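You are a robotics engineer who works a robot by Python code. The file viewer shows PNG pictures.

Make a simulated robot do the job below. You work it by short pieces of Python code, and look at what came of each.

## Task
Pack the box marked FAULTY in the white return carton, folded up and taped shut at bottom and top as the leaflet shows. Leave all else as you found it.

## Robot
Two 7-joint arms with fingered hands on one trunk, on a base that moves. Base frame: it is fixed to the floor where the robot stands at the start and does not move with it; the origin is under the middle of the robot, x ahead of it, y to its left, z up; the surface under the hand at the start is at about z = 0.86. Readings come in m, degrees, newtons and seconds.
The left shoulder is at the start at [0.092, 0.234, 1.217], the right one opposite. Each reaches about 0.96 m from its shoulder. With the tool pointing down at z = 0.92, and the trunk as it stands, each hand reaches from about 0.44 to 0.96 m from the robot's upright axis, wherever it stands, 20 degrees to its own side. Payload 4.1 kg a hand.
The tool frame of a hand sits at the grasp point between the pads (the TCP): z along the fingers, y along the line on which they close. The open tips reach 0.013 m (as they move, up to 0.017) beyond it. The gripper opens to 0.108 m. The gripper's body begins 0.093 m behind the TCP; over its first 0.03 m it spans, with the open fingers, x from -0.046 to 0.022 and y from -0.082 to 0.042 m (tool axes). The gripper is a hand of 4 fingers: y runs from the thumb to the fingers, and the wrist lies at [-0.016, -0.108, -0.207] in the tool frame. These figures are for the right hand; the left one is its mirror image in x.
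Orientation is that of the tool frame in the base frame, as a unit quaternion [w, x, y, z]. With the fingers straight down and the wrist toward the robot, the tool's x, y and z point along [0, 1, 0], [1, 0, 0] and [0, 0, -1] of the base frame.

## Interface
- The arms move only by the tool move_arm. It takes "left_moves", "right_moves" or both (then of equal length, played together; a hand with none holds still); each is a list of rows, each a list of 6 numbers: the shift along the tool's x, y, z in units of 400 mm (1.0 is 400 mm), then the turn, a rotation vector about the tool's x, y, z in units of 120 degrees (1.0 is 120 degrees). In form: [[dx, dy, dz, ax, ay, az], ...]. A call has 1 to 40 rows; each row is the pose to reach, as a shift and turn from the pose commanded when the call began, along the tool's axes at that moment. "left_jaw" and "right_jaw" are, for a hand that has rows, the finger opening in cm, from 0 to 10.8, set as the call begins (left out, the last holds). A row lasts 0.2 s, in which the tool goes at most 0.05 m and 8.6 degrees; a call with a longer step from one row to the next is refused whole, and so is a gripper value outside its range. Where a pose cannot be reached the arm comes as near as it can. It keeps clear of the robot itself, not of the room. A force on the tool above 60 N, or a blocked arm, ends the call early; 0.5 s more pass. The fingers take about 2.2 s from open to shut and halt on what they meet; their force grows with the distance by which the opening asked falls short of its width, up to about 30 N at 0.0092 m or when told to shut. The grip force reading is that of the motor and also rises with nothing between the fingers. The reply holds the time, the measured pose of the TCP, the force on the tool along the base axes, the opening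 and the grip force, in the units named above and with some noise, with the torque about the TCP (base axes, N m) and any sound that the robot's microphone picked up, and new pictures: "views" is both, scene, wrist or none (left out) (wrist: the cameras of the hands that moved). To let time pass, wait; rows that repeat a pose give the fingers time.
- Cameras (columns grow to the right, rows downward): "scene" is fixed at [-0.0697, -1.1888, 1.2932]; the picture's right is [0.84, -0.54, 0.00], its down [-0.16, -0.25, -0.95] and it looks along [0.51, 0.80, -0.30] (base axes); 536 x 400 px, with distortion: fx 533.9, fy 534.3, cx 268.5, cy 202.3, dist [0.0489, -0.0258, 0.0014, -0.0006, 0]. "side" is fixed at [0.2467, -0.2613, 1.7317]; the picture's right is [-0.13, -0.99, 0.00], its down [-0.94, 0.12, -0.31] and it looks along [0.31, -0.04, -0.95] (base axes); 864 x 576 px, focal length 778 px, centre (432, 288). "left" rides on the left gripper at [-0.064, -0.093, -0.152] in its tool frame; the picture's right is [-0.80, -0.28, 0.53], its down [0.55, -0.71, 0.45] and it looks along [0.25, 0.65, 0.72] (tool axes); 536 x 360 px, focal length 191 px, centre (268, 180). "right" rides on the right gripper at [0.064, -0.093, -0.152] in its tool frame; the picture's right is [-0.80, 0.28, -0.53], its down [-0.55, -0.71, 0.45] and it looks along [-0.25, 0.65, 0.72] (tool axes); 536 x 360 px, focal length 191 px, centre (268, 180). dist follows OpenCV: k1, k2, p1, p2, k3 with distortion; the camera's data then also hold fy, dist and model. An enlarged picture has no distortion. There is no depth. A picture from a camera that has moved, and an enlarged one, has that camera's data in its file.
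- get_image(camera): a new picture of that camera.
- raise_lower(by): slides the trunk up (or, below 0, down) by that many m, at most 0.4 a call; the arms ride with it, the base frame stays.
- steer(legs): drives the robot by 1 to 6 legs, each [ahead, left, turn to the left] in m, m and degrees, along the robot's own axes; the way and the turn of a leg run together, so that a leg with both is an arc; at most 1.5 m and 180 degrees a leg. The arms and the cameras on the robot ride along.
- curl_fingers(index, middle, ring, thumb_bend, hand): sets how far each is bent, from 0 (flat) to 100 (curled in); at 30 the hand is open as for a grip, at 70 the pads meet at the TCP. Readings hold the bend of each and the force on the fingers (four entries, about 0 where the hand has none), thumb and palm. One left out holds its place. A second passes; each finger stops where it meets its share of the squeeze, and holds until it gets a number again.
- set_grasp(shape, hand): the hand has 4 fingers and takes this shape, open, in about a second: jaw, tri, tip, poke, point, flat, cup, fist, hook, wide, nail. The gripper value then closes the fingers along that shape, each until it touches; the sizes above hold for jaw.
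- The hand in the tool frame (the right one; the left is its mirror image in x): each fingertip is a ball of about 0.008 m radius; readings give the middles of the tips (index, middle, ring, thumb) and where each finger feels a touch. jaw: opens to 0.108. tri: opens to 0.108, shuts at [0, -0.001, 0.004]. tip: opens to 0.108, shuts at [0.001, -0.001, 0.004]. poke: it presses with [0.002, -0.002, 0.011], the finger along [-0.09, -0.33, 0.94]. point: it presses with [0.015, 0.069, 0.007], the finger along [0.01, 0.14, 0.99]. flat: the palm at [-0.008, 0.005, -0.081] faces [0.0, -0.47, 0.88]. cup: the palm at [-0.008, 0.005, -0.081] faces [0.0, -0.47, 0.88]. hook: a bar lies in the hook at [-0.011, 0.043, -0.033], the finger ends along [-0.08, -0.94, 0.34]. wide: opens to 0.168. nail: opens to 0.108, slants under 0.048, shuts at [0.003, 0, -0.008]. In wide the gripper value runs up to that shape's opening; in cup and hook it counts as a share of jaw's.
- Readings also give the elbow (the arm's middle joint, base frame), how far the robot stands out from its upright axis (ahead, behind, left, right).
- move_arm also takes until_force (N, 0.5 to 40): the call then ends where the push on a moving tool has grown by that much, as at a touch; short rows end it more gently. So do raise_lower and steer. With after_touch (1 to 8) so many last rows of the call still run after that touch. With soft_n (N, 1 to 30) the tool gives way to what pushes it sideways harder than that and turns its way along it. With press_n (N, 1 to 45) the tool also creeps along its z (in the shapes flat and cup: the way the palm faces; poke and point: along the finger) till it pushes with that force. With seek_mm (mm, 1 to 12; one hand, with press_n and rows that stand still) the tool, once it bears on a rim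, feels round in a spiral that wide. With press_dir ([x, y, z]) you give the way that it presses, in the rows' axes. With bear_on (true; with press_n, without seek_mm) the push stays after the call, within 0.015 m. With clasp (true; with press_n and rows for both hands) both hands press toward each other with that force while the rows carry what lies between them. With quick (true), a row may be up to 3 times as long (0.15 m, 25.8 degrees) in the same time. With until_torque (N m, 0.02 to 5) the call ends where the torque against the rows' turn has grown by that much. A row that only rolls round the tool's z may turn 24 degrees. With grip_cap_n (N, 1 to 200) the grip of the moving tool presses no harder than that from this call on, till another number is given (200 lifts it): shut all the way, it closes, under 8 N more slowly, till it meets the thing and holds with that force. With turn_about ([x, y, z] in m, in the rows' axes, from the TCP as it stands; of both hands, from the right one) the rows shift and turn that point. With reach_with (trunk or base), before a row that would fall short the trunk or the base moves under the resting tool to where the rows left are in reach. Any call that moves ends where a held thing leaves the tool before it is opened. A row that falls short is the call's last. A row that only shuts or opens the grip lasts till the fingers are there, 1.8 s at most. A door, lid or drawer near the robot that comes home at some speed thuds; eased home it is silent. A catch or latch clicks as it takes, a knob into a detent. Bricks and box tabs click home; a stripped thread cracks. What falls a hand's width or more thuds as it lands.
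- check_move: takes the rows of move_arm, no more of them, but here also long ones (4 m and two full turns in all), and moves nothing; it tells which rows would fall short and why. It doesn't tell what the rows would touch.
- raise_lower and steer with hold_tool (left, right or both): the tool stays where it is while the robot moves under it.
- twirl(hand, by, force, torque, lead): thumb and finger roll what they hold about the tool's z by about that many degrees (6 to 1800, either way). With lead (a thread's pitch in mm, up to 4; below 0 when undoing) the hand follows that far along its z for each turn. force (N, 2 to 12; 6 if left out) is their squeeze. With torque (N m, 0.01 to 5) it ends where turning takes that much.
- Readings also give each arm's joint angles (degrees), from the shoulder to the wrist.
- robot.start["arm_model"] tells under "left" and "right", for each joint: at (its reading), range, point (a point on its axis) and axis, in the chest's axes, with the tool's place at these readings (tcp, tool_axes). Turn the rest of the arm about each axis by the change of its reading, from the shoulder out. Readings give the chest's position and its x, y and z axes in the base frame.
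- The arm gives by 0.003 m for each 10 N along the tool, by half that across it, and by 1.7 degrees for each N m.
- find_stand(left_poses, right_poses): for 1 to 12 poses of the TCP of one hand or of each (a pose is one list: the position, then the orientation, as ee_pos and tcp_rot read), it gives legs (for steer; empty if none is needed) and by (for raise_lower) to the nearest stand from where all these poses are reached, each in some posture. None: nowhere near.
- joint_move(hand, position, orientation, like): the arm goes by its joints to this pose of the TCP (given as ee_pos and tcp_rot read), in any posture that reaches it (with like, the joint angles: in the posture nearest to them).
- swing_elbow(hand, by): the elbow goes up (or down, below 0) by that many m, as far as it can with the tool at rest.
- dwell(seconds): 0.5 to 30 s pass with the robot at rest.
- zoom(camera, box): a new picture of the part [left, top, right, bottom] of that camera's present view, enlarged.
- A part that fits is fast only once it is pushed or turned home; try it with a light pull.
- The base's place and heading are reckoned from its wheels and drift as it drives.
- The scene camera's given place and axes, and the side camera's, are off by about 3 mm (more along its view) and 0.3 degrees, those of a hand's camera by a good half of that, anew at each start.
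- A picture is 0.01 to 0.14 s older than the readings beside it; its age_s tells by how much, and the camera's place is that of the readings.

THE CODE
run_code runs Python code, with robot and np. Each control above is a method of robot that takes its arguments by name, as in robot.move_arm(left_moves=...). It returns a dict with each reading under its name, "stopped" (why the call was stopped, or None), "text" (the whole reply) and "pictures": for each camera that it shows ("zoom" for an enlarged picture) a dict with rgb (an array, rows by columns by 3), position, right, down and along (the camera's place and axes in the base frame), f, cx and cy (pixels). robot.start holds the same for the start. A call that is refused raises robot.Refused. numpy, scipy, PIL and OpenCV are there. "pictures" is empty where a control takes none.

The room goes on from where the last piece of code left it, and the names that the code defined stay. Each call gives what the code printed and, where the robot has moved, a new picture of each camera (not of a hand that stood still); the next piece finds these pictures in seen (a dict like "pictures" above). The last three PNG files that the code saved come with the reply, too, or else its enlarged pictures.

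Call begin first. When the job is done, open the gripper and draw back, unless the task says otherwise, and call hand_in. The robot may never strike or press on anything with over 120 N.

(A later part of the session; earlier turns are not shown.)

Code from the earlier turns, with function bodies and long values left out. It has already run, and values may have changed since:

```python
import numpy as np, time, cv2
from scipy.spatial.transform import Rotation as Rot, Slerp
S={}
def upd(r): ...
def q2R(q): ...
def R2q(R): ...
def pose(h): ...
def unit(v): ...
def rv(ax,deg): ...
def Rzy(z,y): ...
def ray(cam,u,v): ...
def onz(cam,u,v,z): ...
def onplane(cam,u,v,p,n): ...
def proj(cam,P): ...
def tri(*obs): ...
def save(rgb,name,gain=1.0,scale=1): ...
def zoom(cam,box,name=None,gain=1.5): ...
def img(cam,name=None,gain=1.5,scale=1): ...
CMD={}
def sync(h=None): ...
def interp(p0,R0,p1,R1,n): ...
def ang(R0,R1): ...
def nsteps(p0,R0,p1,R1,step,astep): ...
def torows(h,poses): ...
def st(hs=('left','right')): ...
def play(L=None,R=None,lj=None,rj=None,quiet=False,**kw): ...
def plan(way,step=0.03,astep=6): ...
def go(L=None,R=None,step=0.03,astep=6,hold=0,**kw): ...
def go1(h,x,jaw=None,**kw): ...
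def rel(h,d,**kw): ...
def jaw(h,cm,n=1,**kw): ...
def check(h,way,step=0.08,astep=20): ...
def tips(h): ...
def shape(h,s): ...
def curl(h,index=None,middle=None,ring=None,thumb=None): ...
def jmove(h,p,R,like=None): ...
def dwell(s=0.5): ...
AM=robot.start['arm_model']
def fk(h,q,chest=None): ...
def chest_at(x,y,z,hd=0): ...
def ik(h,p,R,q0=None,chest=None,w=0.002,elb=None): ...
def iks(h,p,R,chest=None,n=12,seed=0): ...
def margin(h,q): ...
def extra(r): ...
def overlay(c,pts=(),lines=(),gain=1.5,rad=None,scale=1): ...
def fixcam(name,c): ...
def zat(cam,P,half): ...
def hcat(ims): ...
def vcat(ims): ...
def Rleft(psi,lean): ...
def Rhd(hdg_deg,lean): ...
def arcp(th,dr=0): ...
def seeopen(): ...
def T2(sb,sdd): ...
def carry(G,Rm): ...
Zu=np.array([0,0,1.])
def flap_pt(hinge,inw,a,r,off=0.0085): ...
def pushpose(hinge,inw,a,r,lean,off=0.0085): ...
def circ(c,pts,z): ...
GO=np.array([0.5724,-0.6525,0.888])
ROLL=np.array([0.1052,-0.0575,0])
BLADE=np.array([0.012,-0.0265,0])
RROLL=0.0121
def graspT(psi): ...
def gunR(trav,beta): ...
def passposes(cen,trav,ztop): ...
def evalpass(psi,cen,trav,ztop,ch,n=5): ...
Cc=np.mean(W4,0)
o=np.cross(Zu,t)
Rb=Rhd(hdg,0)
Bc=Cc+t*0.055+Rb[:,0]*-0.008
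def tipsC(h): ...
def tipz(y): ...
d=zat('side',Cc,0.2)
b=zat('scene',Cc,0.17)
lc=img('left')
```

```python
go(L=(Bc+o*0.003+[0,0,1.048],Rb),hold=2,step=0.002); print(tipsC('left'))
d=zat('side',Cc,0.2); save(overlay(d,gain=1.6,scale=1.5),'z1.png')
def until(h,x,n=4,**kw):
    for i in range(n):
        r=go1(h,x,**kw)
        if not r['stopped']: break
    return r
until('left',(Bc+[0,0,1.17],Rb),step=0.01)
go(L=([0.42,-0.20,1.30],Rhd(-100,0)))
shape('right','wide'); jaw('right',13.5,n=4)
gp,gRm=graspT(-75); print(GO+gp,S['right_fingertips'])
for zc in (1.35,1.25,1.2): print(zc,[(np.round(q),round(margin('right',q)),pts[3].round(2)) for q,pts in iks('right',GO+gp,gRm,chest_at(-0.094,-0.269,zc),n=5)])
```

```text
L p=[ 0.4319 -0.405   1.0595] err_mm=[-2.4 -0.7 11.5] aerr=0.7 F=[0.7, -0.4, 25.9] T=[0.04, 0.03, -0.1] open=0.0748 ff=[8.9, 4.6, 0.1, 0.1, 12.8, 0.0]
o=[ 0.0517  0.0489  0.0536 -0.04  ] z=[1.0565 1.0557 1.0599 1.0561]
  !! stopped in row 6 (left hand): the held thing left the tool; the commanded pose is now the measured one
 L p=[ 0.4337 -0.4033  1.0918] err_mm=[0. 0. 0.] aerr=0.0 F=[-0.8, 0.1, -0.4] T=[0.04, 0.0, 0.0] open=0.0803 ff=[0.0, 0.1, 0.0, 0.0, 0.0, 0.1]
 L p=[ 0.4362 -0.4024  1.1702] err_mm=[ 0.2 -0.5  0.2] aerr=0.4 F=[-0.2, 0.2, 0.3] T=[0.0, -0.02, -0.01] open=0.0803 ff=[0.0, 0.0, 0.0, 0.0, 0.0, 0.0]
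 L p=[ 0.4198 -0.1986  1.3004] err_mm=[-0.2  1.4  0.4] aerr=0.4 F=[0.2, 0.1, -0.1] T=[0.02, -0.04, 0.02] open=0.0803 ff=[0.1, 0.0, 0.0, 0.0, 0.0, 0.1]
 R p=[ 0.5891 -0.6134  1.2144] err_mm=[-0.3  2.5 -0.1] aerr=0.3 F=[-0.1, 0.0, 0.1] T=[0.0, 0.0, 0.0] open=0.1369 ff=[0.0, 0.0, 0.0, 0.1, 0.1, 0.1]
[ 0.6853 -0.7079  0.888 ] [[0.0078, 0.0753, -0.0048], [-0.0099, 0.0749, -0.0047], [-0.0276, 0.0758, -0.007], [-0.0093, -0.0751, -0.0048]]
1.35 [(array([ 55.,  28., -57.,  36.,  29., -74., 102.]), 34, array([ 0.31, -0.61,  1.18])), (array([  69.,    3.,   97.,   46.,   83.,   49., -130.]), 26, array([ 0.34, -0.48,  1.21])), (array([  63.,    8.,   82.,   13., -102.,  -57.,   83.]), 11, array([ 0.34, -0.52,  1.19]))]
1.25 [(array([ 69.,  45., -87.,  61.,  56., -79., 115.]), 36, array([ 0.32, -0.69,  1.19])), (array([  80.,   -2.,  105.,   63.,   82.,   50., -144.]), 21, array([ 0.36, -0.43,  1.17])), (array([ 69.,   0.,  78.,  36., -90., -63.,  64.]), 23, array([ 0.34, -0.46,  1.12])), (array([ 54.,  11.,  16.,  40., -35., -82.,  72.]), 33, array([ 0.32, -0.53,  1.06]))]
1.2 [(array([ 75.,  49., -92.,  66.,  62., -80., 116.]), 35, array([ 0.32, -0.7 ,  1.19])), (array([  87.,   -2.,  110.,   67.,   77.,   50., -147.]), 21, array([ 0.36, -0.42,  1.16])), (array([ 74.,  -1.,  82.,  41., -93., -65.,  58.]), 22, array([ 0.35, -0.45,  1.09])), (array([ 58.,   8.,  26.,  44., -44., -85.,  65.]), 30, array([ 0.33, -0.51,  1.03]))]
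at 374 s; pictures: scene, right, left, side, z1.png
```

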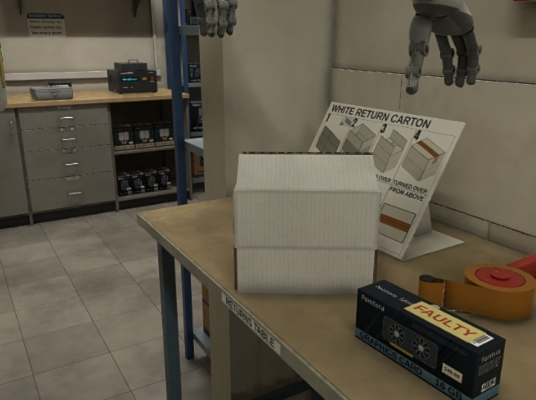

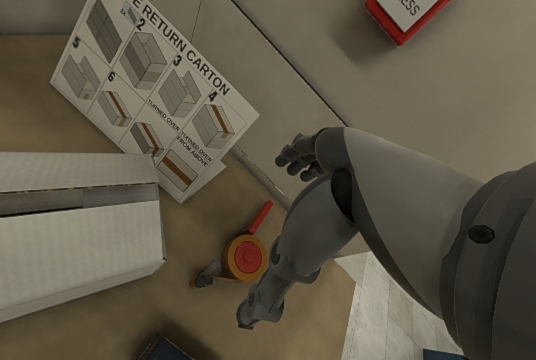

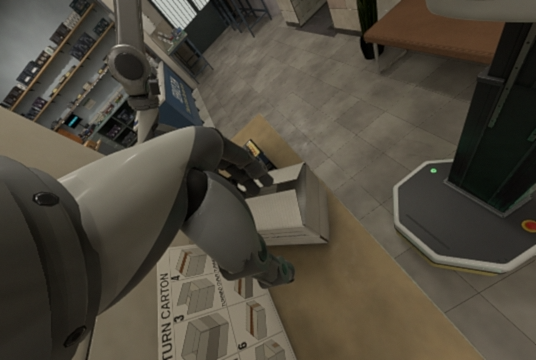

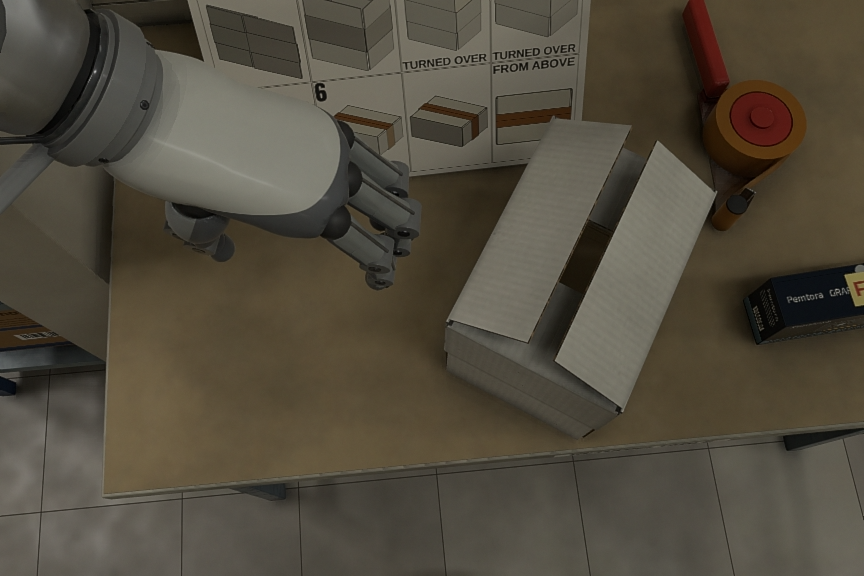

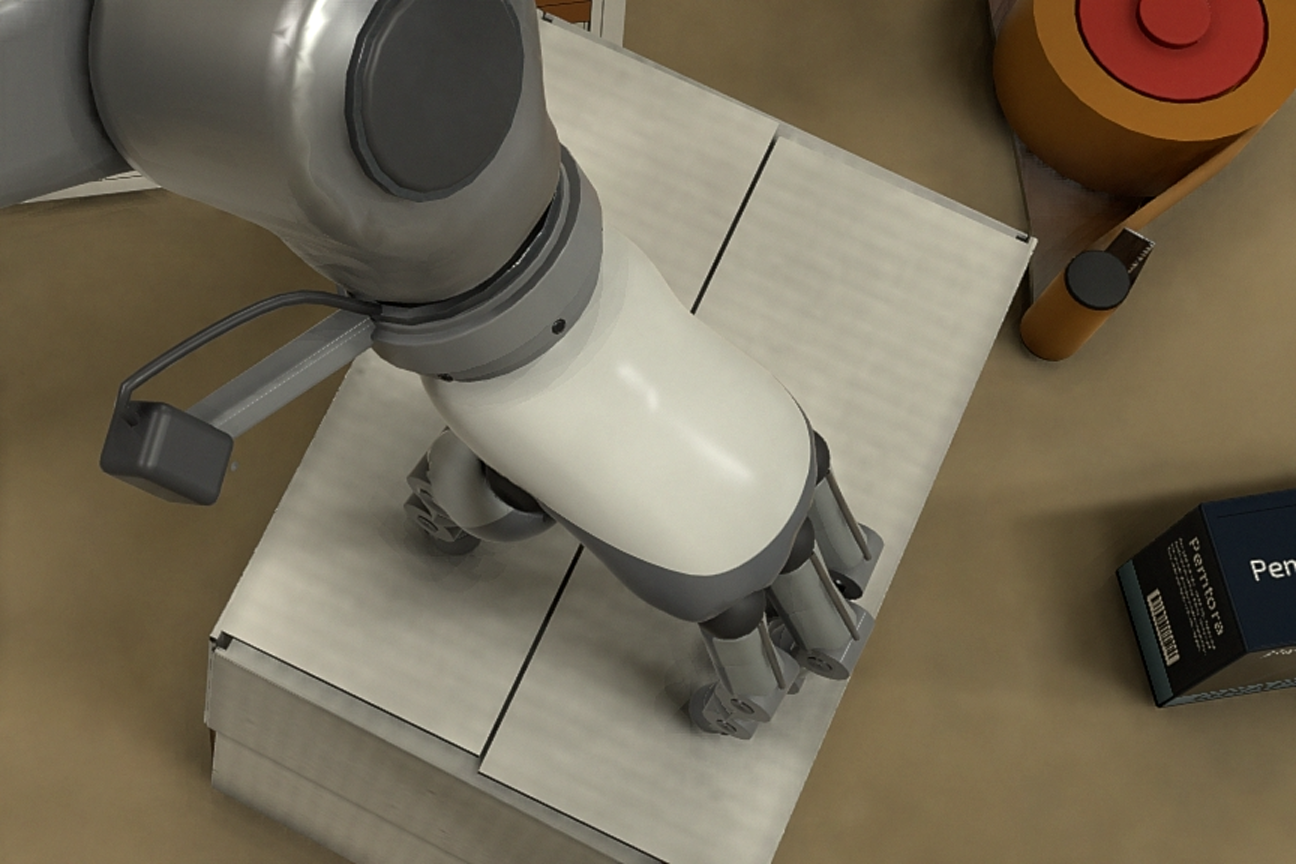

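```python
h5=r'''
def fkax(h,q,chest=None):
    m=AM[h]; R=np.eye(3); ax=[]
    for i in range(7):
        ax.append(R@unit(m['axis'][i])); R=R@Rot.from_rotvec(unit(m['axis'][i])*np.radians(q[i]-m['at'][i])).as_matrix()
    C=(chest if chest is not None else (None,np.array(S['chest axes']).T))[1]
    return np.array([C@a for a in ax])
def caps(h,q,chest=None):
    P,Rt,p=fk(h,q,chest); a=fkax(h,q,chest); sg=1 if h=='right' else -1
    s6=np.sign((p[4]-p[5])@a[5]); j6=p[5]+a[5]*((p[4]-p[5])@a[5]); s7=np.sign((p[6]-p[5])@a[6])
    cam=P+Rt@np.array([0.064*sg,-0.093,-0.152])
    return [('upper',p[1],p[3],0.055),('elbow',p[3]-a[3]*0.03,p[3]+a[3]*0.03,0.07),('fore',p[4],j6,0.048),('j6',j6,j6+s6*a[5]*0.015,0.048),('wrist',p[5]-s7*a[6]*0.015,p[6]-s7*a[6]*0.015,0.052),('cam',cam,cam,0.026)]
OBS={'table':(np.array([0.64,-0.55,0.83]),rv([0,0,1],-2),np.array([0.315,0.64,0.03])),
 'pillar':(np.array([0.80,0.25,1.0]),np.eye(3),np.array([0.2,0.15,1.0])),
 'leaflet':(np.array([0.749,-0.30,0.995]),rv([0,0,1],-1)@rv([0,1,0],25),np.array([0.004,0.213,0.15])),
 'box':(np.array([0.42,-0.735,0.90]),np.eye(3),np.array([0.04,0.105,0.042]))}
def boxd(P,b):
    x=np.abs((P-b[0])@b[1])-b[2]; return np.linalg.norm(np.maximum(x,0),axis=-1)+np.minimum(x.max(-1),0)
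def clear(h,q,chest=None,n=3):
    out=[]
    for nm,a,b_,r in caps(h,q,chest):
        P=a+(b_-a)*np.linspace(0,1,12)[:,None]
        for k,b in OBS.items(): out.append((round(float(boxd(P,b).min()-r),3),nm,k))
    return sorted(out)[:n]
def armgap(ql=None,qr=None):
    A=caps('left',S['left_joint angles'] if ql is None else ql); B=caps('right',S['right_joint angles'] if qr is None else qr); out=[]
    for n1,a,b,r in A:
        P=a+(b-a)*np.linspace(0,1,10)[:,None]
        for n2,c,d,r2 in B:
            Q=c+(d-c)*np.linspace(0,1,10)[:,None]; out.append((round(float(np.linalg.norm(P[:,None]-Q[None],axis=-1).min()-r-r2),3),n1,n2))
    return min(out)
def post(hs=('left','right')):
    for h in hs: print('   ',h,np.round(S[h+'_joint angles']).astype(int).tolist(),'elb',S[h+'_elbow'],clear(h,S[h+'_joint angles'],n=2))
def until(h,x,n=4,**kw):
    for i in range(n):
        r=go1(h,x,**kw)
        if not r['stopped'] or 'held thing' not in r['stopped']: break
    return r
'''
open('helpers5.py','w').write(h5); exec(h5)
s1=onz(d,779/1.5,137/1.5,1.0495); s2=onz(d,481/1.5,763/1.5,1.0495); print(s1,s2,np.linalg.norm(s1-s2))
Cc=(s1+s2)/2; t=unit(s2-s1); o=np.cross(Zu,t); print(Cc,t)
OBS['carton']=(np.array([Cc[0],Cc[1],0.965]),np.column_stack([t,o,Zu]),np.array([0.123,0.089,0.105]))
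for zc in (1.35,1.28):
  ch=chest_at(-0.094,-0.269,zc)
  for psi in (-55,-65,-75):
    gp,gRm=graspT(psi)
    for q0 in ([69,45,-87,61,56,-79,115],[85,40,-125,60,80,-70,130]):
        q,e,a_,pts=ik('right',GO+gp,gRm,q0,ch,w=0.01); print(zc,psi,np.round(q),round(e,4),pts[3].round(2),clear('right',q,ch))
```

```text
[ 0.581  -0.4985  1.0495] [ 0.3913 -0.3685  1.0495] 0.23003638474963262
[ 0.4861 -0.4335  1.0495] [-0.8249  0.5653  0.    ]
1.35 -55 [ 60.  43. -88.  57.  46. -59. 105.] 0.0 [ 0.3  -0.69  1.23] [(-0.026, 'j6', 'carton'), (-0.019, 'fore', 'carton'), (0.035, 'wrist', 'carton')]
1.35 -55 [  69.   43. -109.   59.   57.  -52.  113.] 0.0 [ 0.32 -0.68  1.28] [(-0.025, 'j6', 'carton'), (-0.015, 'fore', 'carton'), (0.035, 'wrist', 'carton')]
1.35 -65 [ 61.  39. -88.  51.  50. -65. 109.] 0.0 [ 0.31 -0.66  1.23] [(-0.023, 'fore', 'carton'), (-0.02, 'j6', 'carton'), (0.042, 'wrist', 'carton')]
1.35 -65 [  69.   40. -109.   53.   63.  -57.  116.] 0.0 [ 0.33 -0.66  1.27] [(-0.021, 'j6', 'carton'), (-0.019, 'fore', 'carton'), (0.042, 'wrist', 'carton')]
1.35 -75 [ 62.  34. -88.  42.  54. -69. 112.] 0.0 [ 0.32 -0.63  1.22] [(-0.02, 'fore', 'carton'), (-0.009, 'j6', 'carton'), (0.052, 'wrist', 'carton')]
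1.35 -75 [  69.   35. -108.   45.   69.  -62.  118.] 0.0 [ 0.34 -0.63  1.26] [(-0.014, 'fore', 'carton'), (-0.012, 'j6', 'carton'), (0.052, 'wrist', 'carton')]
1.28 -55 [ 65.  50. -87.  68.  48. -66. 104.] 0.0 [ 0.3  -0.72  1.21] [(-0.026, 'j6', 'carton'), (-0.018, 'fore', 'carton'), (0.035, 'wrist', 'carton')]
1.28 -55 [  75.   50. -109.   69.   59.  -57.  112.] 0.0 [ 0.32 -0.7   1.26] [(-0.026, 'j6', 'carton'), (-0.014, 'fore', 'carton'), (0.035, 'wrist', 'carton')]
1.28 -65 [ 66.  46. -87.  63.  51. -72. 110.] 0.0 [ 0.31 -0.7   1.21] [(-0.021, 'fore', 'carton'), (-0.02, 'j6', 'carton'), (0.042, 'wrist', 'carton')]
1.28 -65 [  76.   47. -108.   65.   64.  -63.  117.] 0.0 [ 0.33 -0.68  1.25] [(-0.022, 'j6', 'carton'), (-0.017, 'fore', 'carton'), (0.042, 'wrist', 'carton')]
1.28 -75 [ 67.  43. -87.  57.  55. -76. 115.] 0.0 [ 0.32 -0.67  1.2 ] [(-0.019, 'fore', 'carton'), (-0.01, 'j6', 'carton'), (0.052, 'wrist', 'carton')]
1.28 -75 [  76.   43. -108.   58.   69.  -68.  120.] 0.0 [ 0.34 -0.66  1.25] [(-0.013, 'fore', 'carton'), (-0.013, 'j6', 'carton'), (0.052, 'wrist', 'carton')]
at 374 s; pictures: none, as the robot has not moved
```

```python
OBS['carton']=(np.array([Cc[0],Cc[1],0.955]),np.column_stack([t,o,Zu]),np.array([0.123,0.089,0.096]))
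OBS['flaps']=(np.array([Cc[0],Cc[1],1.07]),np.column_stack([t,o,Zu]),np.array([0.118,0.035,0.022]))
ch=(np.array(S['chest position']),np.array(S['chest axes']).T)
for psi in (-45,-60,-75,-90):
    gp,gRm=graspT(psi)
    res=[(clear('right',q,ch,2),np.round(q).astype(int).tolist(),pts[3].round(2)) for q,pts in iks('right',GO+gp,gRm,ch,n=16)]
    res.sort(key=lambda r:-r[0][0][0])
    for r_ in res[:3]: print(psi,r_)
```

```text
-45 ([(0.043, 'wrist', 'carton'), (0.056, 'wrist', 'flaps')], [66, 41, -96, 33, -111, 41, -107], array([ 0.32, -0.66,  1.28]))
-45 ([(0.043, 'wrist', 'carton'), (0.056, 'wrist', 'flaps')], [44, 9, 44, 52, 150, 57, -159], array([ 0.27, -0.55,  1.13]))
-45 ([(0.037, 'fore', 'carton'), (0.043, 'wrist', 'carton')], [73, 1, 126, 59, 111, 24, 161], array([ 0.35, -0.46,  1.25]))
-60 ([(0.046, 'wrist', 'flaps'), (0.047, 'wrist', 'carton')], [66, 35, -94, 23, -111, 50, -99], array([ 0.33, -0.63,  1.27]))
-60 ([(0.042, 'fore', 'carton'), (0.046, 'wrist', 'flaps')], [63, 0, 92, 52, 104, 42, -155], array([ 0.32, -0.47,  1.2 ]))
-60 ([(-0.021, 'j6', 'carton'), (-0.016, 'fore', 'carton')], [54, 36, -74, 46, 38, -63, 100], array([ 0.3 , -0.65,  1.21]))
-75 ([(0.052, 'wrist', 'flaps'), (0.053, 'fore', 'flaps')], [64, 6, 89, 36, 87, 51, -123], array([ 0.34, -0.51,  1.22]))
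-75 ([(0.052, 'wrist', 'flaps'), (0.06, 'wrist', 'carton')], [63, 21, 42, 7, 122, 58, -104], array([ 0.34, -0.59,  1.26]))
-75 ([(0.052, 'wrist', 'flaps'), (0.06, 'wrist', 'carton')], [67, 20, 111, 7, 53, 54, -104], array([ 0.34, -0.59,  1.25]))
at 374 s; pictures: none, as the robot has not moved
```

```python
PSI=-60; gp,gRm=graspT(PSI); pg=GO+gp
q,e,a_,pts=ik('right',np.array([0.55,-0.76,1.28]),gRm,[80,55,-96,70,-111,50,-100],w=0.01); print(np.round(q),e,a_)
jmove('right',[0.55,-0.76,1.28],gRm,like=q); post(['right'])
r=upd(robot.raise_lower(by=-0.06)); extra(r); sync()
go(R=([pg[0]-0.03,pg[1]-0.01,1.10],gRm)); post()
go(R=(pg+[0,0,0.07],gRm),step=0.02); post(['right'])
dwell(0.5); T=tips('right'); print(T, np.linalg.norm(T[:,:2]-(GO+ROLL)[:2],axis=1))
zr=zat('right',GO+ROLL,0.12); save(overlay(zr,[np.r_[x[:2],0.913] for x in T],rad=0.007,gain=2,scale=1.6),'z1.png')
```

```text
[ 100.   82.  -96.   85. -107.   82.  -96.] 3.8158966368633775e-06 0.0011783153901020979
 R p=[ 0.55   -0.7604  1.2798] err_mm=[ 0.  -0.4 -0.2] aerr=0.2 F=[-0.4, -0.6, 0.3] T=[0.01, 0.0, 0.01] open=0.137 ff=[0.0, 0.0, 0.1, 0.1, 0.0, 0.1]
    right [99, 83, -94, 87, -108, 83, -96] elb [0.1776, -0.8115, 1.5273] [(0.336, 'cam', 'flaps'), (0.356, 'wrist', 'flaps')]
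 R p=[ 0.6574 -0.7149  1.1006] err_mm=[2.9 1.1 0.6] aerr=0.1 F=[1.1, 0.3, -0.8] T=[0.02, -0.02, 0.04] open=0.137 ff=[0.1, 0.1, 0.1, 0.0, 0.0, 0.0]
    left [96, 63, -85, 101, -46, 58, 126] elb [0.2843, 0.1931, 1.4455] [(0.127, 'fore', 'pillar'), (0.129, 'j6', 'pillar')]
    right [88, 63, -93, 65, -111, 74, -93] elb [0.2834, -0.7465, 1.4019] [(0.171, 'wrist', 'flaps'), (0.178, 'cam', 'flaps')]
 R p=[ 0.6859 -0.705   0.9569] err_mm=[ 1.4  1.  -1.1] aerr=0.1 F=[-0.9, 0.6, 0.8] T=[0.01, 0.02, 0.01] open=0.137 ff=[0.0, 0.0, 0.0, 0.1, 0.1, 0.0]
    right [76, 50, -94, 49, -114, 63, -92] elb [0.3236, -0.6968, 1.3094] [(0.073, 'wrist', 'flaps'), (0.084, 'wrist', 'carton')]
[[ 0.7305 -0.7664  0.9617]
 [ 0.715  -0.7749  0.9616]
 [ 0.7001 -0.7845  0.964 ]
 [ 0.6407 -0.6445  0.9615]] [0.0773 0.0748 0.0778 0.0752]
at 385 s; pictures: scene, right, left, side, z1.png
```

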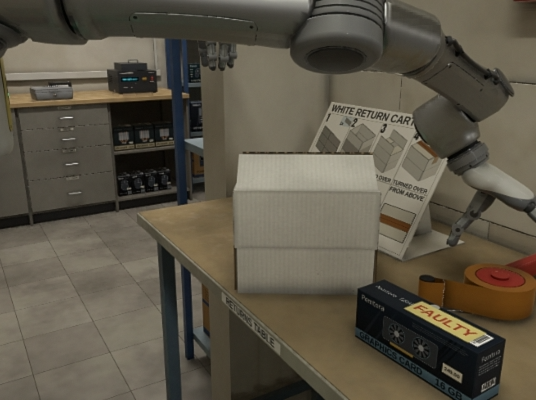

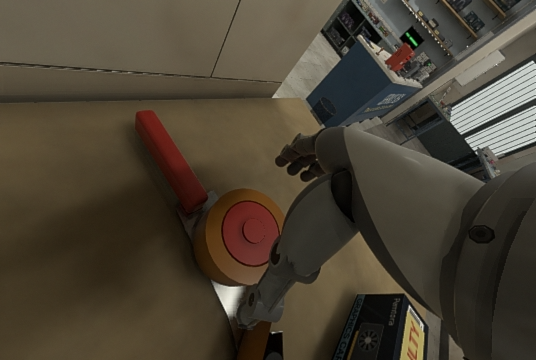

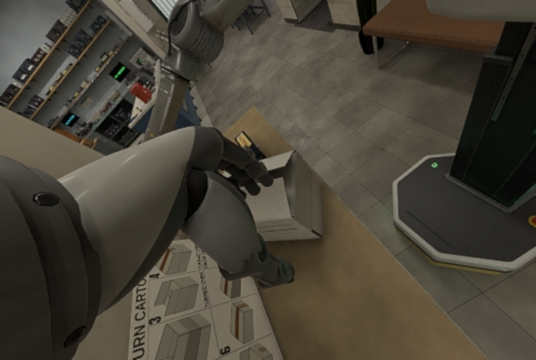

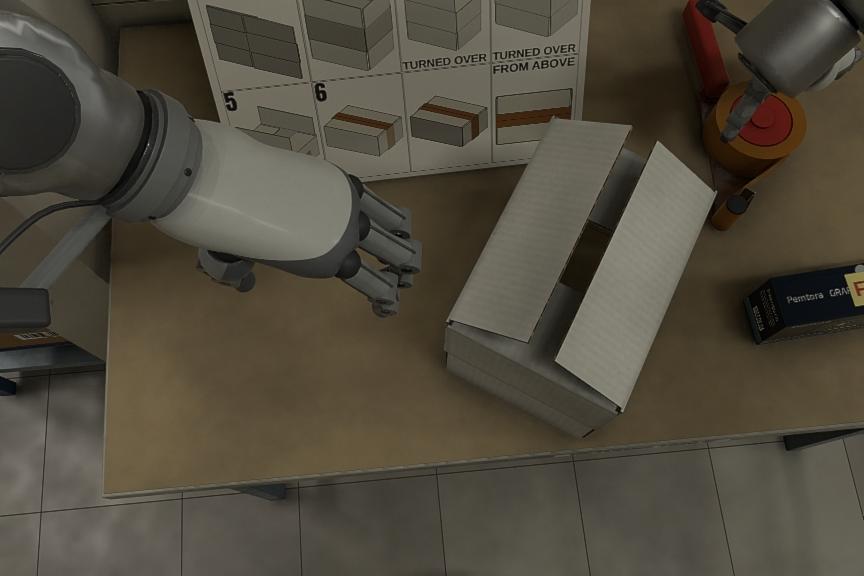

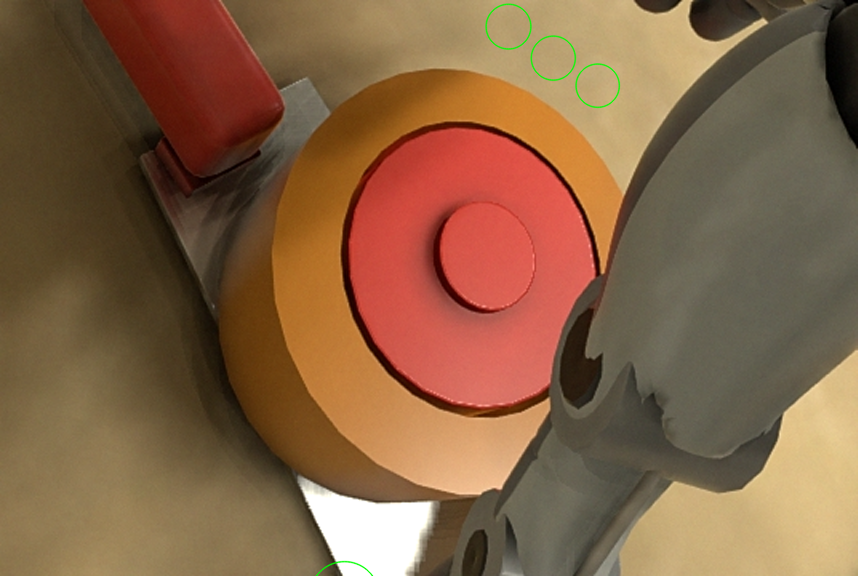

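```python
cc,rr=circ(zr,[(u/1.6,v/1.6) for u,v in [(440,69),(273,260),(295,172),(330,403),(400,470),(560,115),(620,190)]],0.913); print(cc,rr)
print('bottom',circ(zr,[(u/1.6,v/1.6) for u,v in [(220,320),(232,390),(300,473),(380,501),(232,255)]],0.864))
pg2=np.r_[cc,0.893]+gRm[:,0]*0.008
go(R=(pg2,gRm),step=0.006,until_force=5); post(['right'])
jaw('right',0,n=8,grip_cap_n=200); print(S['right_grip_force'],S['right_fingertips'],S['right_bend'],S.get('right_touches'))
print([k for k in S if k.startswith('right')])
```

```text
[ 0.6785 -0.7143] 0.05390579346588747
bottom (array([ 0.6777, -0.7099]), np.float64(0.050978507556166515))
 R p=[ 0.686  -0.7087  0.8935] err_mm=[0.6 1.6 0.5] aerr=0.1 F=[0.5, 0.0, 0.3] T=[0.01, 0.0, 0.02] open=0.137 ff=[0.0, 0.0, 0.0, 0.1, 0.0, 0.1]
    right [71, 44, -94, 40, -115, 57, -93] elb [0.3275, -0.6749, 1.2658] [(0.047, 'wrist', 'flaps'), (0.051, 'wrist', 'carton')]
 R p=[ 0.685  -0.7072  0.8957] err_mm=[-0.4  3.1  2.7] aerr=0.5 F=[-5.6, 2.8, 5.9] T=[0.21, 0.17, 0.04] open=0.0975 ff=[23.8, 14.2, 5.2, 0.1, 51.2, 0.2]
29.7 [[0.0106, 0.0593, 0.0039], [-0.0101, 0.0572, 0.0042], [-0.0285, 0.0537, -0.0001], [-0.0067, -0.0603, 0.0003]] [32.0, 34.0, 36.0, 35.0] None
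['right_ee_pos', 'right_tcp_rot', 'right_force', 'right_ft_torque', 'right_opening', 'right_grip_force', 'right_shape', 'right_bend', 'right_finger forces', 'right_fingertips', 'right_joint angles', 'right_elbow', "right joints allow a turn about the tool's z of", 'right_mean force', 'right hand out of reach, approached as far as the arm can', 'right_touch']
at 392 s; pictures: scene, right, side
```

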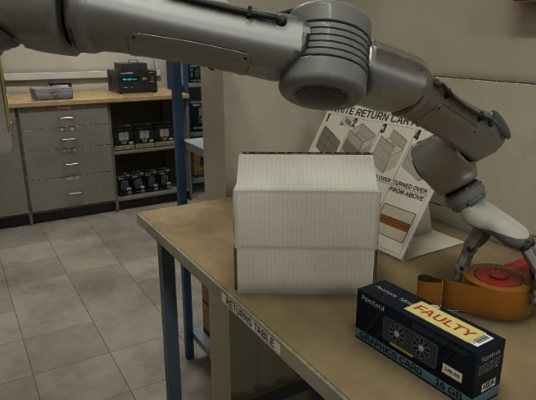

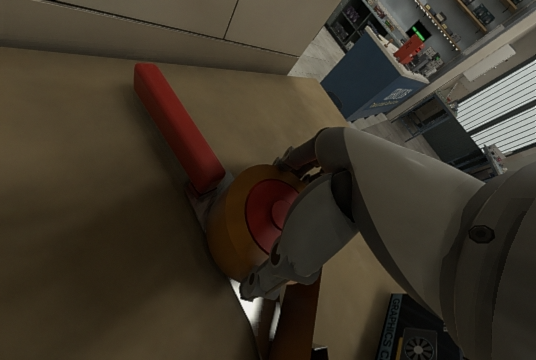

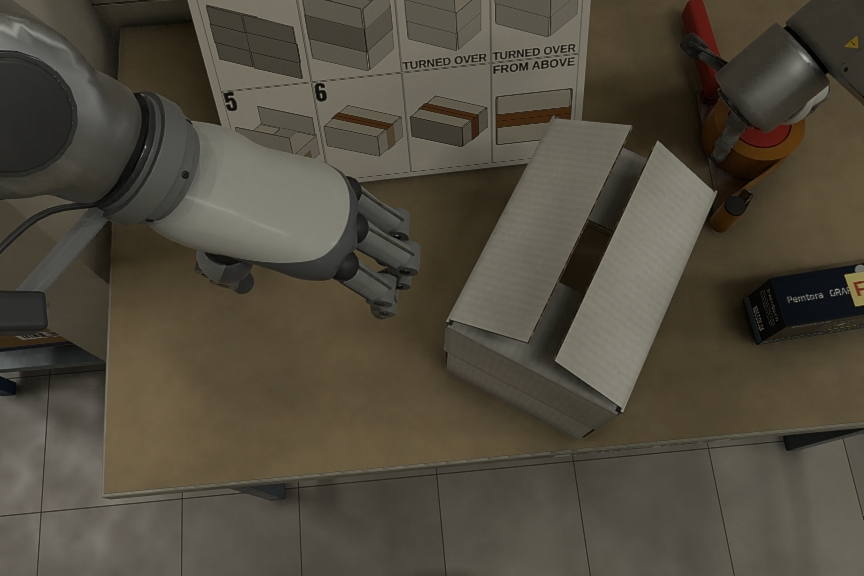

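```python
print(S['right_touch'])
rel('right',[0,0,0.02],step=0.004); dwell(1); st(['right']); print(S['right_mean force'])
i1=img('right')
go(R=(None,rv([0,0,1],10)@gRm),astep=3); dwell(0.6); st(['right'])
i2=img('right')
save(hcat([overlay(i1,gain=2,scale=1.5),overlay(i2,gain=2,scale=1.5)]),'z1.png')
```

```text
[[0.0074, 0.0496, -0.0189], [-0.0107, 0.0523, 0.0037], [-0.0255, 0.0492, 0.0], [-0.005, -0.0531, -0.0182]]
 R p=[ 0.6853 -0.7094  0.9126] err_mm=[-0.1  0.9 -0.4] aerr=0.2 F=[0.3, -0.1, -3.3] T=[0.0, 0.04, 0.0] open=0.0976 ff=[21.9, 15.8, 6.6, 0.0, 44.5, 0.0]
 R p=[ 0.6861 -0.7096  0.9136] err_mm=[0.7 0.7 0.6] aerr=0.2 F=[-0.1, 0.0, -4.8] T=[0.0, 0.01, -0.03] open=0.0984 ff=[21.8, 16.0, 7.0, 0.0, 43.7, 0.1]
[-0.13, -0.05, -3.92]
 R p=[ 0.6858 -0.7101  0.9134] err_mm=[0.4 0.2 0.4] aerr=0.4 F=[0.0, -0.2, -3.3] T=[-0.04, 0.05, 0.02] open=0.0984 ff=[22.5, 15.7, 7.1, 0.1, 43.7, 0.0]
 R p=[ 0.6858 -0.71    0.9132] err_mm=[0.4 0.3 0.2] aerr=0.5 F=[0.2, 0.0, -4.6] T=[-0.03, -0.01, 0.01] open=0.0987 ff=[22.5, 14.7, 7.1, 0.0, 42.9, 0.0]
at 396 s; pictures: scene, right, side, z1.png
```

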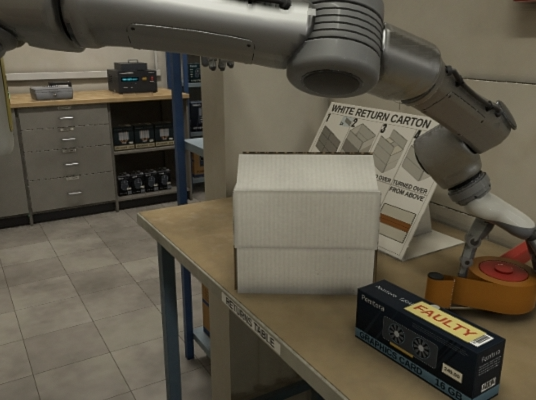

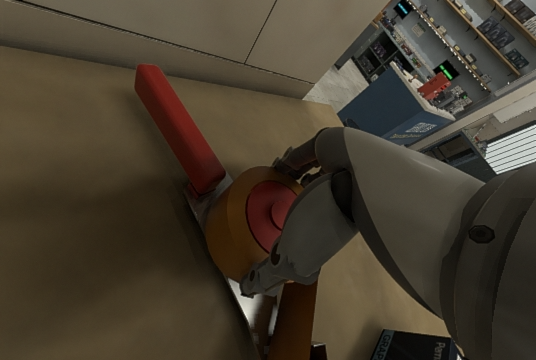

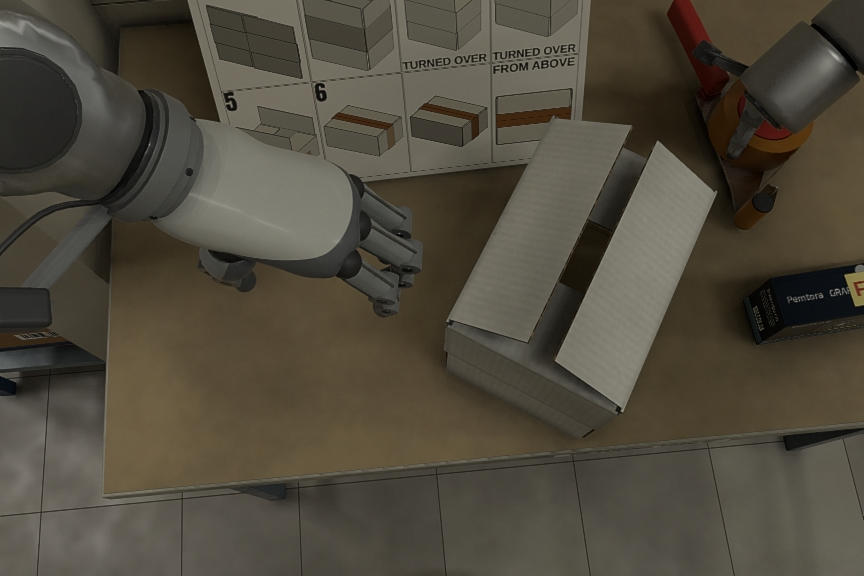

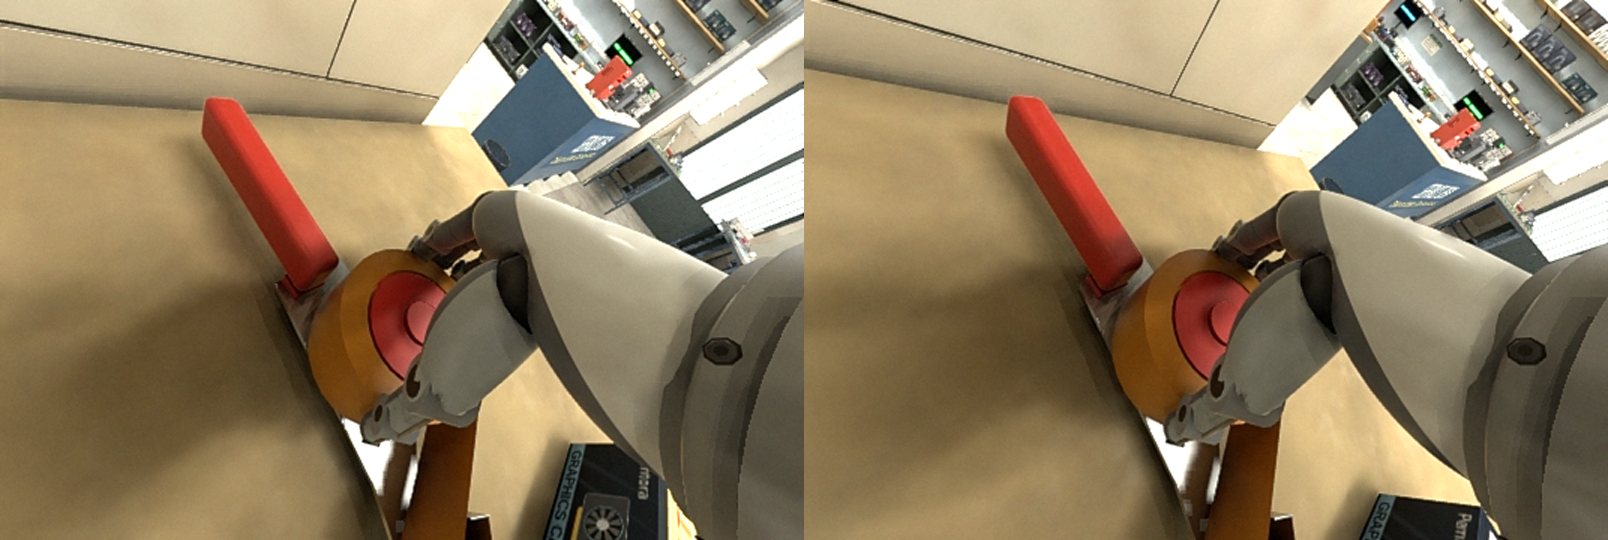

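```python
GRASP={'p':np.array([0.6853,-0.7094,0.8935])-GO,'R':gRm.copy()}   # hand pose in gun frame
def hand_for(roller,Rg): return (np.array(roller)+Rg@GRASP['p'],Rg@GRASP['R'])
def gun_now(cmd=False):
    p,R=CMD['right'] if cmd else pose('right'); Rg=R@GRASP['R'].T; return p-Rg@GRASP['p'],Rg
def simpath(h,way,q=None,step=0.04,astep=10,show=True):
    q=np.array(S[h+'_joint angles']) if q is None else q; worst=(9,);mm=999
    for i,(p,R) in enumerate(plan({h:way},step,astep)[h]):
        q,e,a_,pts=ik(h,p,R,q,w=0.01); c=clear(h,q,n=1)[0]; worst=min(worst,c); mm=min(mm,margin(h,q))
        if show: print(i,np.round(q).astype(int).tolist(),round(e,3),pts[3].round(2),c)
    print('worst',worst,'margin',round(mm)); return q
go(R=(pg2+[-0.02,0,0.12],gRm),step=0.015)
go(R=([0.58,-0.75,1.18],gRm),step=0.02); post(['right'])
Rw=gunR(t,-15); pre=Cc-t*0.19; pre[2]=1.13
way=[(np.array([0.56,-0.70,1.24]),Rw@GRASP['R']),hand_for(pre,Rw)]
q=simpath('right',way); check('right',way)
```

```text
R p=[ 0.6648 -0.7098  1.0129] err_mm=[-0.6  0.5 -0.1] aerr=0.3 F=[-0.1, 0.5, -4.2] T=[0.0, 0.01, -0.03] open=0.0987 ff=[22.2, 14.6, 8.0, 0.0, 43.1, 0.0]
 R p=[ 0.5815 -0.7496  1.1797] err_mm=[ 1.5  0.4 -0.3] aerr=0.4 F=[1.0, -0.5, -5.1] T=[0.03, 0.04, 0.07] open=0.0988 ff=[22.6, 15.0, 7.2, 0.1, 42.6, 0.1]
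    right [95, 78, -94, 82, -109, 80, -94] elb [0.2078, -0.8006, 1.4491] [(0.241, 'cam', 'flaps'), (0.26, 'wrist', 'flaps')]
0 [93, 83, -91, 87, -109, 71, -92] 0.0 [ 0.18 -0.82  1.45] (0.255, 'cam', 'flaps')
1 [89, 88, -89, 92, -109, 62, -90] 0.0 [ 0.15 -0.84  1.44] (0.271, 'cam', 'flaps')
2 [86, 93, -86, 95, -108, 51, -88] 0.0 [ 0.12 -0.85  1.44] (0.286, 'cam', 'flaps')
3 [81, 97, -85, 98, -108, 39, -86] 0.0 [ 0.1  -0.86  1.43] (0.296, 'wrist', 'carton')
4 [77, 99, -83, 100, -109, 26, -83] 0.0 [ 0.08 -0.86  1.43] (0.296, 'wrist', 'carton')
5 [70, 101, -80, 100, -113, 14, -77] 0.0 [ 0.06 -0.87  1.43] (0.293, 'wrist', 'carton')
6 [43, 100, -54, 100, -119, 5, -72] 0.0 [ 0.05 -0.88  1.4 ] (0.282, 'wrist', 'box')
7 [33, 98, -48, 97, -106, -9, -85] 0.0 [ 0.05 -0.88  1.38] (0.258, 'wrist', 'box')
8 [32, 95, -50, 94, -107, -21, -83] 0.0 [ 0.06 -0.88  1.36] (0.233, 'wrist', 'box')
9 [32, 92, -52, 91, -109, -33, -81] 0.0 [ 0.07 -0.88  1.34] (0.202, 'wrist', 'box')
10 [37, 87, -54, 89, -108, -29, -83] 0.0 [ 0.09 -0.87  1.32] (0.197, 'wrist', 'box')
11 [42, 83, -56, 86, -107, -27, -86] 0.0 [ 0.12 -0.86  1.3 ] (0.194, 'wrist', 'box')
12 [46, 78, -59, 82, -106, -25, -87] 0.0 [ 0.15 -0.85  1.29] (0.168, 'wrist', 'carton')
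13 [51, 74, -62, 78, -106, -24, -89] 0.0 [ 0.18 -0.83  1.28] (0.146, 'wrist', 'carton')
14 [55, 69, -65, 73, -105, -24, -89] 0.0 [ 0.21 -0.82  1.28] (0.128, 'wrist', 'carton')
worst (0.128, 'wrist', 'carton') margin 44
every row is in reach
right fingertips at the last pose, as now bent (base frame): [[0.757, -0.621, 1.249], [0.761, -0.621, 1.231], [0.76, -0.626, 1.213], [0.667, -0.561, 1.203]]
at 401 s; pictures: scene, right, side
```

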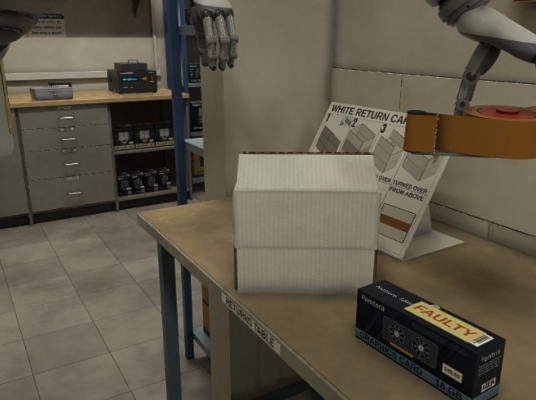

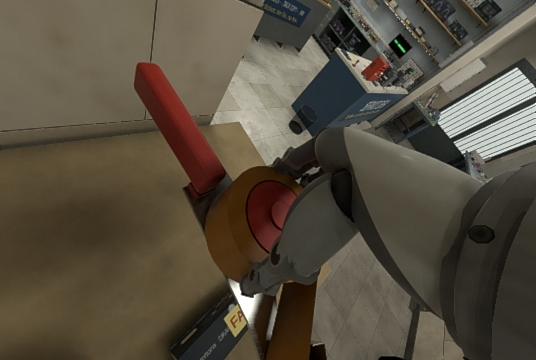

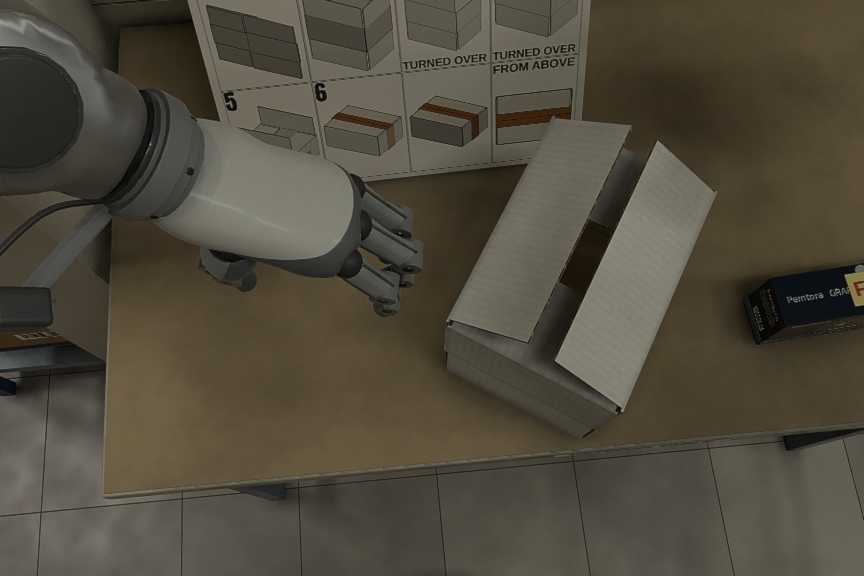

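```python
go(R=way,step=0.02,astep=4); post(['right']); dwell(0.6)
def gunlines(G,Rg):
    th=np.linspace(0,2*np.pi,25); L=[]
    for z in (-0.025,0.025):
        L.append([G+Rg@np.array([RROLL*np.cos(a),RROLL*np.sin(a),z]) for a in th])
        L.append([G+Rg@(ROLL+np.array([0.0533*np.cos(a),0.0533*np.sin(a),z])) for a in th])
    L.append([G+Rg@(BLADE+[0,0,z]) for z in (-0.025,0.025)])
    return L
G,Rg=gun_now()
k1=zat('side',G+Zu*0.03,0.08); k2=zat('scene',G+Zu*0.03,0.08)
save(hcat([overlay(k1,lines=gunlines(G,Rg),gain=2),overlay(k2,lines=gunlines(G,Rg),gain=2,scale=1.45)]),'z1.png')
```

```text
R p=[ 0.709  -0.5924  1.2248] err_mm=[-0.2  0.6  0.5] aerr=0.4 F=[-0.8, 1.2, -4.0] T=[-0.05, -0.01, 0.02] open=0.0989 ff=[21.5, 14.1, 6.4, 0.1, 41.9, 0.0]
    right [41, 63, -35, 78, -144, -8, -66] elb [0.1905, -0.813, 1.2213] [(0.129, 'wrist', 'carton'), (0.14, 'wrist', 'flaps')]
at 409 s; pictures: scene, right, side, z1.png
```

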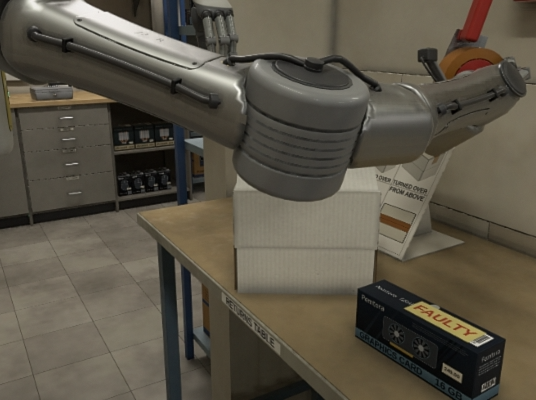

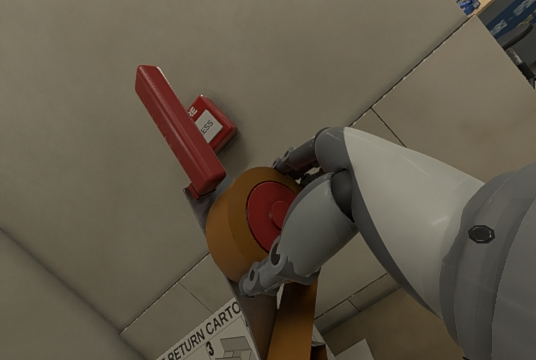

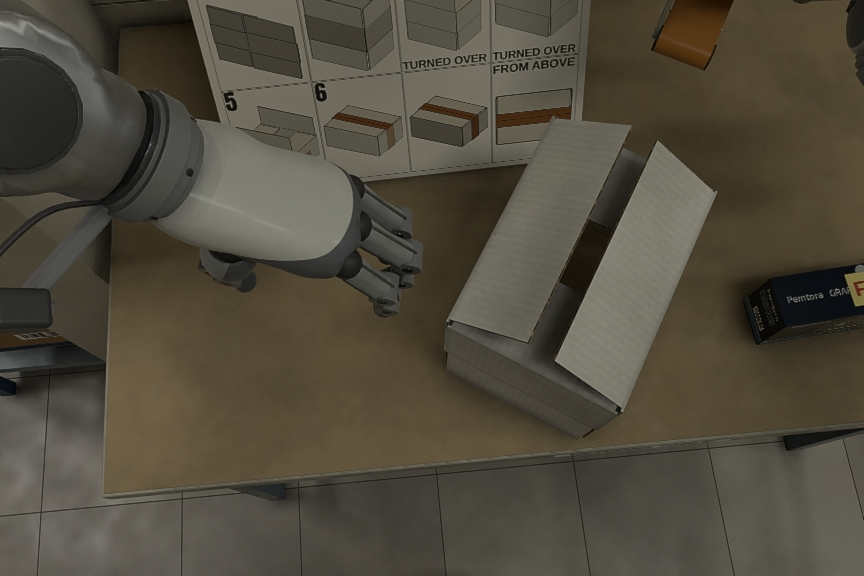

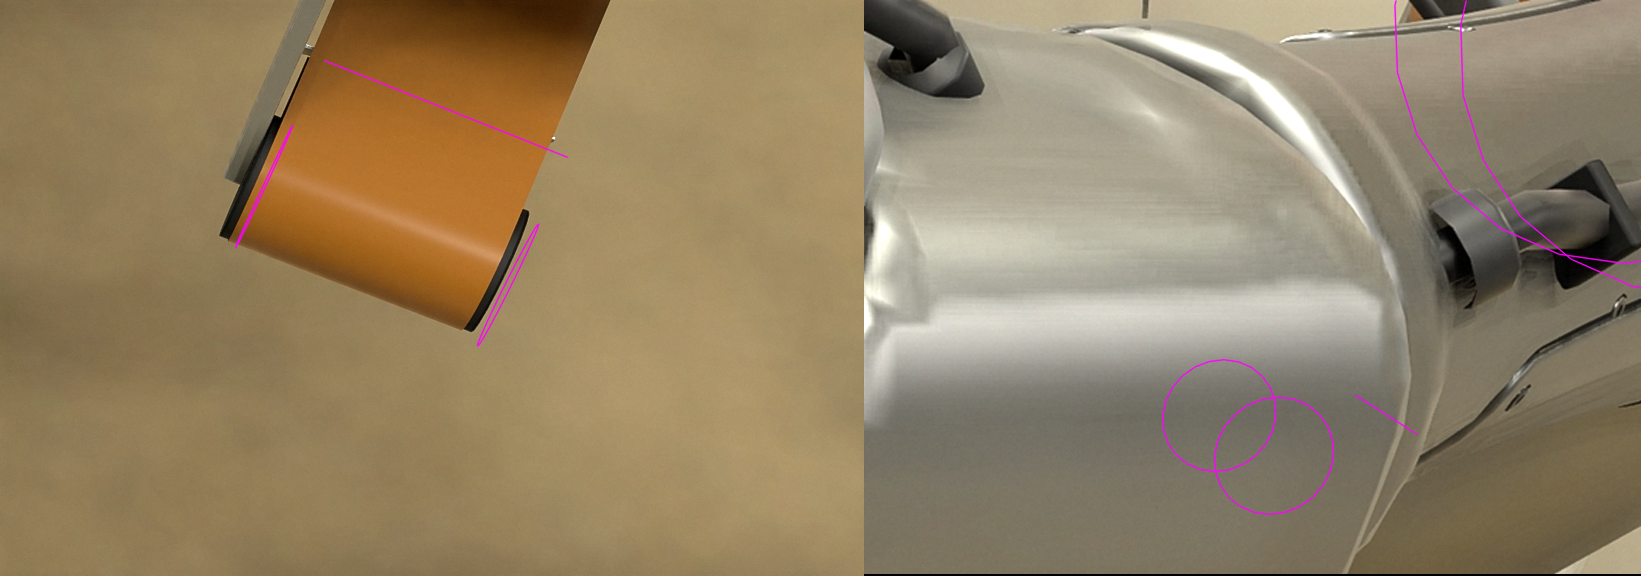

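```python
GRASP['p']=GRASP['p']+np.array([0,0.0015,0.003])
r=upd(robot.raise_lower(by=0.07)); extra(r); sync()
go(R=hand_for(pre,Rw))
hdg=np.degrees(np.arctan2(o[1],o[0])); Rb=Rhd(hdg,0)
def bridge_at(s): 
    b_=Cc+t*s-Rb[:,0]*0.004; b_[2]=0; return b_
Bc=bridge_at(0.078)
go(L=(Bc+[0,0,1.15],Rb),lj=5.2); go(L=(Bc+[0,0,1.10],Rb),step=0.01,hold=3); print(tipsC('left'))
for z in (1.075,1.058,1.051):
    go(L=(Bc+[0,0,z],Rb),hold=2,step=0.003); print(tipsC('left'))
post(); print(armgap())
G,Rg=gun_now(); k3=zat('left',G+Zu*0.0,0.09); k4=zat('side',Cc-t*0.09,0.09)
save(hcat([overlay(k3,lines=gunlines(G,Rg),gain=2,scale=1.5),overlay(k4,lines=[[s1-t*0.01,s2]],gain=1.6)]),'z1.png')
```

```text
R p=[ 0.7047 -0.5943  1.2258] err_mm=[-1.6  0.4  1.1] aerr=0.3 F=[-0.4, -0.2, -3.8] T=[-0.03, 0.01, 0.02] open=0.0989 ff=[22.5, 13.8, 5.6, 0.0, 42.2, 0.0]
 L p=[ 0.417  -0.3869  1.1498] err_mm=[-1.5  0.2 -0.2] aerr=0.2 F=[0.5, 0.2, 0.8] T=[-0.02, 0.01, 0.0] open=0.0518 ff=[0.0, 0.0, 0.0, 0.0, 0.0, 0.1]
 L p=[ 0.4183 -0.3895  1.0988] err_mm=[-0.2 -2.4 -1.2] aerr=0.0 F=[0.3, 0.1, 0.8] T=[-0.03, 0.02, 0.0] open=0.0518 ff=[0.1, 0.0, 0.0, 0.1, 0.1, 0.0]
o=[ 0.0358  0.0359  0.0367 -0.0328] z=[1.0933 1.0945 1.0988 1.0959]
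 L p=[ 0.4166 -0.3897  1.0774] err_mm=[-1.9 -2.6  2.4] aerr=0.2 F=[-0.5, -0.4, 6.0] T=[0.01, -0.04, 0.02] open=0.051 ff=[0.0, 2.7, 0.1, 0.1, 2.6, 0.1]
o=[ 0.0369  0.0364  0.0378 -0.0317] z=[1.0719 1.0737 1.0775 1.0745]
 L p=[ 0.4179 -0.3877  1.0622] err_mm=[-0.6 -0.6  4.2] aerr=0.2 F=[-1.6, -1.5, 7.7] T=[0.04, -0.03, 0.0] open=0.0528 ff=[2.5, 1.2, 0.1, 0.1, 4.5, 0.0]
o=[ 0.0335  0.0355  0.0354 -0.0341] z=[1.0573 1.0577 1.0623 1.0593]
 L p=[ 0.4153 -0.3893  1.0612] err_mm=[-3.2 -2.2 10.2] aerr=0.2 F=[-1.5, -0.5, 21.9] T=[0.02, 0.07, 0.05] open=0.0512 ff=[8.8, 2.7, 0.0, 0.0, 10.7, 0.1]
o=[ 0.0361  0.0367  0.0382 -0.0277] z=[1.0564 1.057  1.0613 1.0598]
    left [81, 24, -92, 73, -52, 54, 102] elb [0.374, -0.008, 1.3489] [(0.102, 'wrist', 'flaps'), (0.112, 'cam', 'flaps')]
    right [38, 59, -37, 72, -141, -16, -72] elb [0.1884, -0.7977, 1.2563] [(0.132, 'wrist', 'carton'), (0.143, 'wrist', 'flaps')]
(0.259, 'wrist', 'cam')
at 423 s; pictures: scene, right, left, side, z1.png
```

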